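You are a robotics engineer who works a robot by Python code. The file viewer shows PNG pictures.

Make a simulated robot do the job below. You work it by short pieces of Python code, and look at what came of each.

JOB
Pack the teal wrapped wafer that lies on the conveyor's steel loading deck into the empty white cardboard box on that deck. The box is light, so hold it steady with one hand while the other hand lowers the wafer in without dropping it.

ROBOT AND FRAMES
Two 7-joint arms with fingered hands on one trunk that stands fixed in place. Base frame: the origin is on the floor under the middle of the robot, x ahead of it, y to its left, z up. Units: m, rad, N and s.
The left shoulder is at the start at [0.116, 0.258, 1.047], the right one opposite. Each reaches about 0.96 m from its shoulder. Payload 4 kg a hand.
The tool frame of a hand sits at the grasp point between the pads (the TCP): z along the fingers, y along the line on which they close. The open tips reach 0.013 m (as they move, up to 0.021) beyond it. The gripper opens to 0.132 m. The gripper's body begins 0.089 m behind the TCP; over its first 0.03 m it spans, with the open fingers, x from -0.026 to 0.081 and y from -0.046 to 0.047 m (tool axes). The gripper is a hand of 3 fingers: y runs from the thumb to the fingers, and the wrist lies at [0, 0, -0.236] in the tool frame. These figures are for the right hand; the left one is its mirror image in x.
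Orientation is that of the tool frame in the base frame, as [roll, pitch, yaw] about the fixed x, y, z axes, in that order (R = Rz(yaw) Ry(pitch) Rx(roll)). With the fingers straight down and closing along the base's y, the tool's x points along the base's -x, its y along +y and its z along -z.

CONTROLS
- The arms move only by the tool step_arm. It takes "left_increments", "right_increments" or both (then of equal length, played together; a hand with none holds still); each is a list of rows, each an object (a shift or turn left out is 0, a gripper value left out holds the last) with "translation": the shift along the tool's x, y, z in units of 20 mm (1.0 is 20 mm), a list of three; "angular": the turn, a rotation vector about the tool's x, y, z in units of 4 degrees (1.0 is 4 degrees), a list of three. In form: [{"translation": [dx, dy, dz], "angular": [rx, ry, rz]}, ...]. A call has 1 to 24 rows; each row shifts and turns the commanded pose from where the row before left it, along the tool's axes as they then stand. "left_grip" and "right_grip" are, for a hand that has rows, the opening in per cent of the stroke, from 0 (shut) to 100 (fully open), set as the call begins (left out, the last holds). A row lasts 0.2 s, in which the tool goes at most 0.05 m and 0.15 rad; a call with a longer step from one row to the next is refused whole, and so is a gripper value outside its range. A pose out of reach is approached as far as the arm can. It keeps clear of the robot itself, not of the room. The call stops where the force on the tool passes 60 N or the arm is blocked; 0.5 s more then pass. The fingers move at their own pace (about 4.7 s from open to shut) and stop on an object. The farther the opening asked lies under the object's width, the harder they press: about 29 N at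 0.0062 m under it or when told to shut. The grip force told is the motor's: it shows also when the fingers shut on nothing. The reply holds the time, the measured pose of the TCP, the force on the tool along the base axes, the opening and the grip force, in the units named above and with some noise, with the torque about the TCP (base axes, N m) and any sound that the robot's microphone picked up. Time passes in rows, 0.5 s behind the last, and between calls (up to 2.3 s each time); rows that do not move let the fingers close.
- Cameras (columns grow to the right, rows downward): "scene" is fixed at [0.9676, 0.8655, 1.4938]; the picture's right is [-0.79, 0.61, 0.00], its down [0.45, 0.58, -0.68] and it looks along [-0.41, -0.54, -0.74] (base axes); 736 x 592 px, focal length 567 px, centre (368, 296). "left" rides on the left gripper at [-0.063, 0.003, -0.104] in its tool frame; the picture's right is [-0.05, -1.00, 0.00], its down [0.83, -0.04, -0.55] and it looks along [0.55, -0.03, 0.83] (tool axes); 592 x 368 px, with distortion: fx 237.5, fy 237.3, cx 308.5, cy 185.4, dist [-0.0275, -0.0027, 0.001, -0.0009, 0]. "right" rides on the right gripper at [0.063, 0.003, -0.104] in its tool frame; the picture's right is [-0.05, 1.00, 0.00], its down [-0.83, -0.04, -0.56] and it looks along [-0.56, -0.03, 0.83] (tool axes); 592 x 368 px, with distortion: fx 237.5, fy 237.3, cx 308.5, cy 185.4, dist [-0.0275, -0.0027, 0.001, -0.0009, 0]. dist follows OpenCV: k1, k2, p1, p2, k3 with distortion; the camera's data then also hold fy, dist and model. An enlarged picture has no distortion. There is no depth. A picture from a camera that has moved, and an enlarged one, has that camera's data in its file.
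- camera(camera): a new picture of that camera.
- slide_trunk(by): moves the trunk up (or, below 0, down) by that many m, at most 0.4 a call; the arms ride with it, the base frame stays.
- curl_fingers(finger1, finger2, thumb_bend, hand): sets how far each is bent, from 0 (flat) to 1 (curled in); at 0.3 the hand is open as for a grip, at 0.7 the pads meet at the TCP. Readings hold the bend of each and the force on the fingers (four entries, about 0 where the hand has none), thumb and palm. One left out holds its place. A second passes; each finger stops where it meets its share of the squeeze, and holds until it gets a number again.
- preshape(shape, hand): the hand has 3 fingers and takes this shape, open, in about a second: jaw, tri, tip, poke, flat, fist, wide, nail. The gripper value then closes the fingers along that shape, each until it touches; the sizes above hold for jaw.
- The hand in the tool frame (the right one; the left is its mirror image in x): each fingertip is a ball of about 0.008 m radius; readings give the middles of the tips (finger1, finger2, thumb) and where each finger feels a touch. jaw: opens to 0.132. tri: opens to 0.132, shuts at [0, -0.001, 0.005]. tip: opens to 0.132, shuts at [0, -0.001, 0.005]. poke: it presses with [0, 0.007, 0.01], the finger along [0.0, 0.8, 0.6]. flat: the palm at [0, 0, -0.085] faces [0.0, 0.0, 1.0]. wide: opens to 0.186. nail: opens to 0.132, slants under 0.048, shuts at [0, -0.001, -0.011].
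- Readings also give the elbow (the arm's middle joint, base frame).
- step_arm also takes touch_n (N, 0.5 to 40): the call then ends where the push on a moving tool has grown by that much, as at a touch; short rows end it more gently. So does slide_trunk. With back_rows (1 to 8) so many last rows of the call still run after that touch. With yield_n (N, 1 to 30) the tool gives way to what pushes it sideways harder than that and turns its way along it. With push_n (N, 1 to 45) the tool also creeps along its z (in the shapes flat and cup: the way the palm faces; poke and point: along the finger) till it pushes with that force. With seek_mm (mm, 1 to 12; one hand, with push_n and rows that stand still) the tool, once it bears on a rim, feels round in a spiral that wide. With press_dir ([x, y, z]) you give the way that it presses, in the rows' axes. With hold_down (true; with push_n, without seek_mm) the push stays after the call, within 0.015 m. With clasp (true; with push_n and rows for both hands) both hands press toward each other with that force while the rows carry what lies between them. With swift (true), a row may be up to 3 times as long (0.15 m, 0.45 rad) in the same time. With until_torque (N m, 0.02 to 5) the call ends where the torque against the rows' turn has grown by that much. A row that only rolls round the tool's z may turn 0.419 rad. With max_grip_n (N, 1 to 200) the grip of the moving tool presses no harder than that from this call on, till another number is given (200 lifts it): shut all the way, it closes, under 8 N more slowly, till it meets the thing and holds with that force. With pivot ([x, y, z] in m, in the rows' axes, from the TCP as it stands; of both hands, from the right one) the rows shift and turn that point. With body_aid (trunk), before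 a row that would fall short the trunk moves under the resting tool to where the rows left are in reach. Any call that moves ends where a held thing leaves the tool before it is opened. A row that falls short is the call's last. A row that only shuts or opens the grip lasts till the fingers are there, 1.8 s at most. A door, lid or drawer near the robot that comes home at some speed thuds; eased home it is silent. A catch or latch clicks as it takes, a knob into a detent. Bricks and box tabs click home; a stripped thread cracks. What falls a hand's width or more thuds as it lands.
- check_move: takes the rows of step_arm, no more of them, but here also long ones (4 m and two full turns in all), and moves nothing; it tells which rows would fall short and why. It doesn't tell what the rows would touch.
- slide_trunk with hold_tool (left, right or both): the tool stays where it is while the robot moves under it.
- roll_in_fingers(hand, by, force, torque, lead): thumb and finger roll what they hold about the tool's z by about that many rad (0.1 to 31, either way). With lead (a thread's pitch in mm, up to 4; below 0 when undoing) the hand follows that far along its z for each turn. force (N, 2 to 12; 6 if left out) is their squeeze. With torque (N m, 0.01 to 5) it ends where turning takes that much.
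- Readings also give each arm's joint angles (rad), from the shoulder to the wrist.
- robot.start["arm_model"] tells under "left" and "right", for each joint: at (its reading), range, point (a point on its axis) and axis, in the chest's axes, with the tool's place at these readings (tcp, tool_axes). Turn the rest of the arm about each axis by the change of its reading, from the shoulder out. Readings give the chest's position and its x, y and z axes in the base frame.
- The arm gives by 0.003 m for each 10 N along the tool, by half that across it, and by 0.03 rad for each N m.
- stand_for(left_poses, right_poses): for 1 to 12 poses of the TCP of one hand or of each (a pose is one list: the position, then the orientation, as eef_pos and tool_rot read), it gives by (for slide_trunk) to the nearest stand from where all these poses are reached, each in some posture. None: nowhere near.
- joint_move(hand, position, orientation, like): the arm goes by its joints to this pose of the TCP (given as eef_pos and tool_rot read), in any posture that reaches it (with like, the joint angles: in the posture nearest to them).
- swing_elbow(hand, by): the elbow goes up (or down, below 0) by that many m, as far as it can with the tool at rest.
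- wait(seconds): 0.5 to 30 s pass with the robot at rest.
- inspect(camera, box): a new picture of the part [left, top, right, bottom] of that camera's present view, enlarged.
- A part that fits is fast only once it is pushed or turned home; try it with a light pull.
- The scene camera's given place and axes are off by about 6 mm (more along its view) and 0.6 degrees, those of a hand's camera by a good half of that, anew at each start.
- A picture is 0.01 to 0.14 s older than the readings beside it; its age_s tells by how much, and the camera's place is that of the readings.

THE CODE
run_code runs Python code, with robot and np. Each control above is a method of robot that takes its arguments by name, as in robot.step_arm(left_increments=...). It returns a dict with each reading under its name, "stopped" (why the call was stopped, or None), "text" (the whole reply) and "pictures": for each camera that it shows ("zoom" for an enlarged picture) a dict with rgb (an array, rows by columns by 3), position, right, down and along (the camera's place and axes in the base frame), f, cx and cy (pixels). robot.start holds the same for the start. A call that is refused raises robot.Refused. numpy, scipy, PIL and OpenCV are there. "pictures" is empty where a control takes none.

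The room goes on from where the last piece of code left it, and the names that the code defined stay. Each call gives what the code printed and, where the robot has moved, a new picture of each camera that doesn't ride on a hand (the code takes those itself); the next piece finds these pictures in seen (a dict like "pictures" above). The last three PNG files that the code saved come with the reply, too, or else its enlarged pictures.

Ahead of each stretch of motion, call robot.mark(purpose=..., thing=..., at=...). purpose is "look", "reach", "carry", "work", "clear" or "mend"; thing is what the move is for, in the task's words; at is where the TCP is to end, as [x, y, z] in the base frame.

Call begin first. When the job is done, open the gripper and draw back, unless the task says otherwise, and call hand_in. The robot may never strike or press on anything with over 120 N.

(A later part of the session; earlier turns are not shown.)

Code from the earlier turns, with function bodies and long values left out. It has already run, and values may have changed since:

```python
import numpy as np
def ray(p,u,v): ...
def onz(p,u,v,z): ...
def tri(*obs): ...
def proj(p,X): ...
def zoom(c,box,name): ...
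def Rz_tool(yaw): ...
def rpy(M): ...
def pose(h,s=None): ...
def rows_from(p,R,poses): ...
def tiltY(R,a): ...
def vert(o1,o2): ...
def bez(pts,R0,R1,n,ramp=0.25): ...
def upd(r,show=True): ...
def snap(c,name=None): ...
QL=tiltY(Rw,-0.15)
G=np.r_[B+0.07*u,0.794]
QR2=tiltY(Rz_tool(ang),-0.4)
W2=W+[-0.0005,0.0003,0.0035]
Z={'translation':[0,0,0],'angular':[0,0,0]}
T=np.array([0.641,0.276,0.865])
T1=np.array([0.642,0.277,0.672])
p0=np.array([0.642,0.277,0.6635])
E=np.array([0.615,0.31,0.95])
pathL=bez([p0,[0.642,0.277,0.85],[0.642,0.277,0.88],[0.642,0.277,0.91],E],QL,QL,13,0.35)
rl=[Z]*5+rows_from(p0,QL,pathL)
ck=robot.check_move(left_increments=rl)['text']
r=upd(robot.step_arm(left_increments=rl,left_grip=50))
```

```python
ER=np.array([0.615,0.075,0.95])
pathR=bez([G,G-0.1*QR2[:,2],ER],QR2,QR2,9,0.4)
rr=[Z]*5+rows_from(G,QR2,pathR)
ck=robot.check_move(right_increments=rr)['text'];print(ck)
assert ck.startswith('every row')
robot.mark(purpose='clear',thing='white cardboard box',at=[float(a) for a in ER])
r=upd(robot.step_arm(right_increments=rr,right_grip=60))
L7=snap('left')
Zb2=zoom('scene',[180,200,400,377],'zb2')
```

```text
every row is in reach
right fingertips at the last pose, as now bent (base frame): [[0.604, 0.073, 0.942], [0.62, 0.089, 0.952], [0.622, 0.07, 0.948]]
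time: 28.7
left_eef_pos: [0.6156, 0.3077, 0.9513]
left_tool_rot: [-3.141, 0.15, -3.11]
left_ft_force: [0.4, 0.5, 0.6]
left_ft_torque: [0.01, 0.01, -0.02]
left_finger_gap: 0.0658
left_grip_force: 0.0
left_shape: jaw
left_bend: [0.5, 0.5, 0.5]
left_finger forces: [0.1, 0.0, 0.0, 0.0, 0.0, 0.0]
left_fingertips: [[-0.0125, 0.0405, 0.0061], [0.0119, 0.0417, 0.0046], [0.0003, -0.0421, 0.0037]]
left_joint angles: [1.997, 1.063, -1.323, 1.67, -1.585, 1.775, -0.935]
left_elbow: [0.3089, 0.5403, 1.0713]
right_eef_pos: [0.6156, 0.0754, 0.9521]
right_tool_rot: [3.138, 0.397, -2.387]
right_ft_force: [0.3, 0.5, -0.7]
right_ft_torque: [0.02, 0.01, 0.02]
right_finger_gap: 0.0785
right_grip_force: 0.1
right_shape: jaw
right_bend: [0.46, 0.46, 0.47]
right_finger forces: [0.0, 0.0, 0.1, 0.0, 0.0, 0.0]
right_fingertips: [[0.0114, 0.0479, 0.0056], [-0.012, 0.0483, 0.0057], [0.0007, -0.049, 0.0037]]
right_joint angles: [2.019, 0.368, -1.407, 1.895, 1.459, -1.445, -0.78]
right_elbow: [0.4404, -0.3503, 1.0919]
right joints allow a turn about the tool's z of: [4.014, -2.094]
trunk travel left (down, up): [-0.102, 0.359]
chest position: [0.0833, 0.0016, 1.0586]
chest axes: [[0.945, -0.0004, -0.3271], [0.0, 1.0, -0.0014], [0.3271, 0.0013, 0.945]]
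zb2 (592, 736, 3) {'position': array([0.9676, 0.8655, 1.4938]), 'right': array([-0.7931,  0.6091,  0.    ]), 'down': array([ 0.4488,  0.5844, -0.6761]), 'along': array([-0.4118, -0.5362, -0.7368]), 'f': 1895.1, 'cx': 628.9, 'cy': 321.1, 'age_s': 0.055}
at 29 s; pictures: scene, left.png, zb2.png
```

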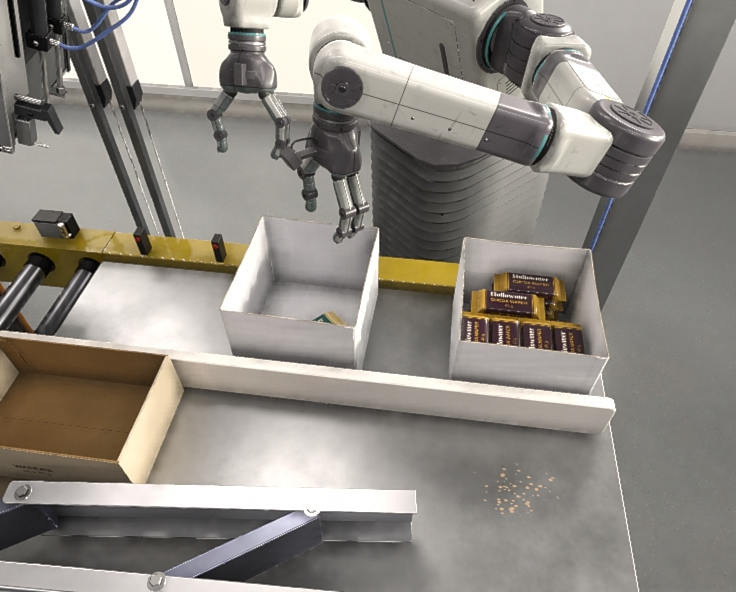

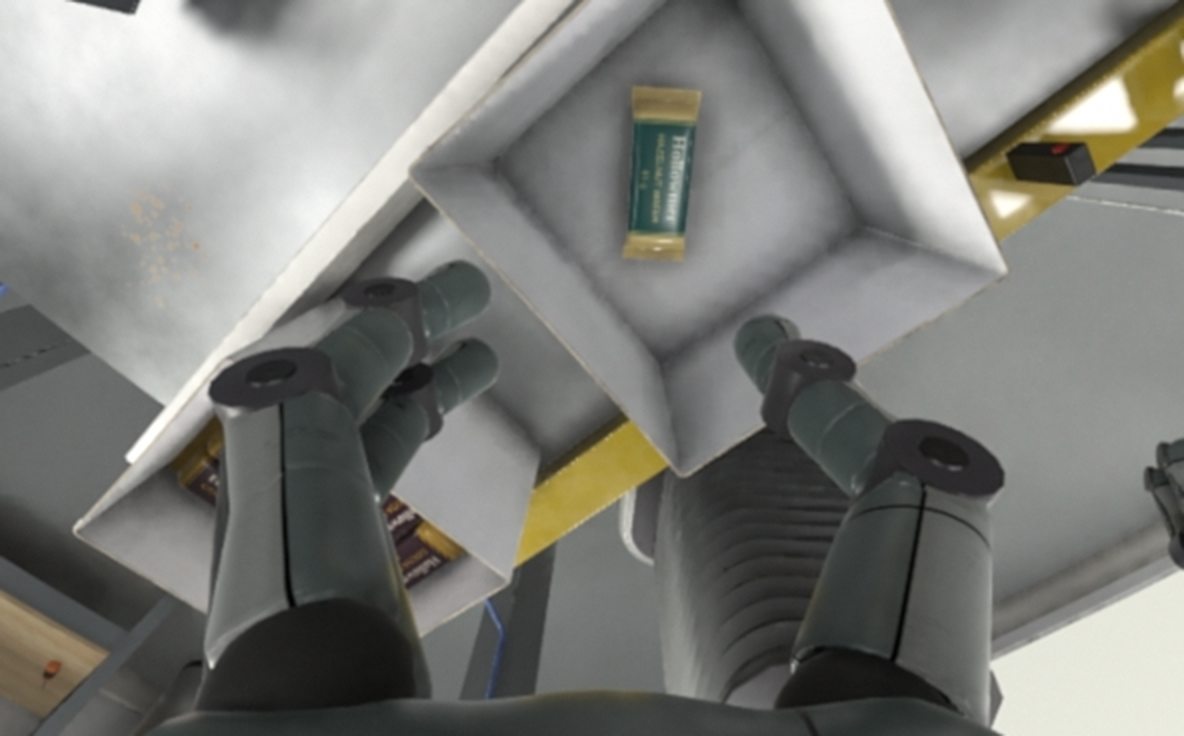

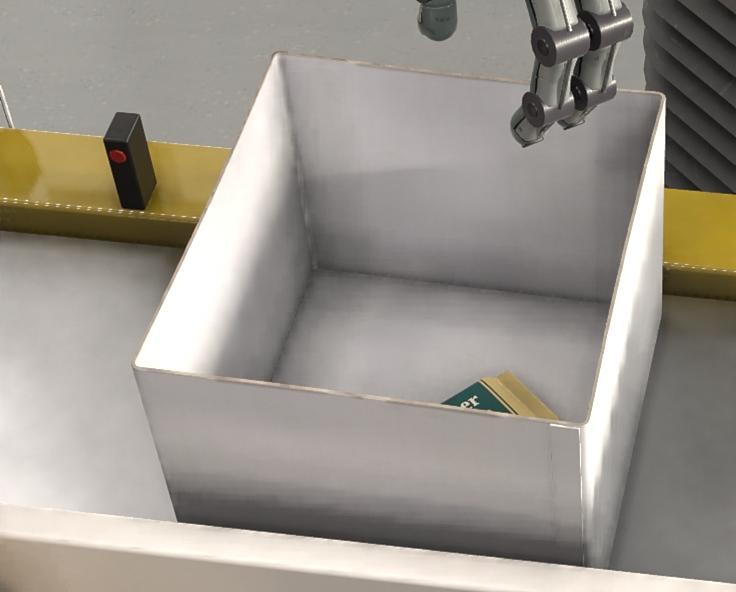

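Request:
hand_in()

```text
Handed in.
```

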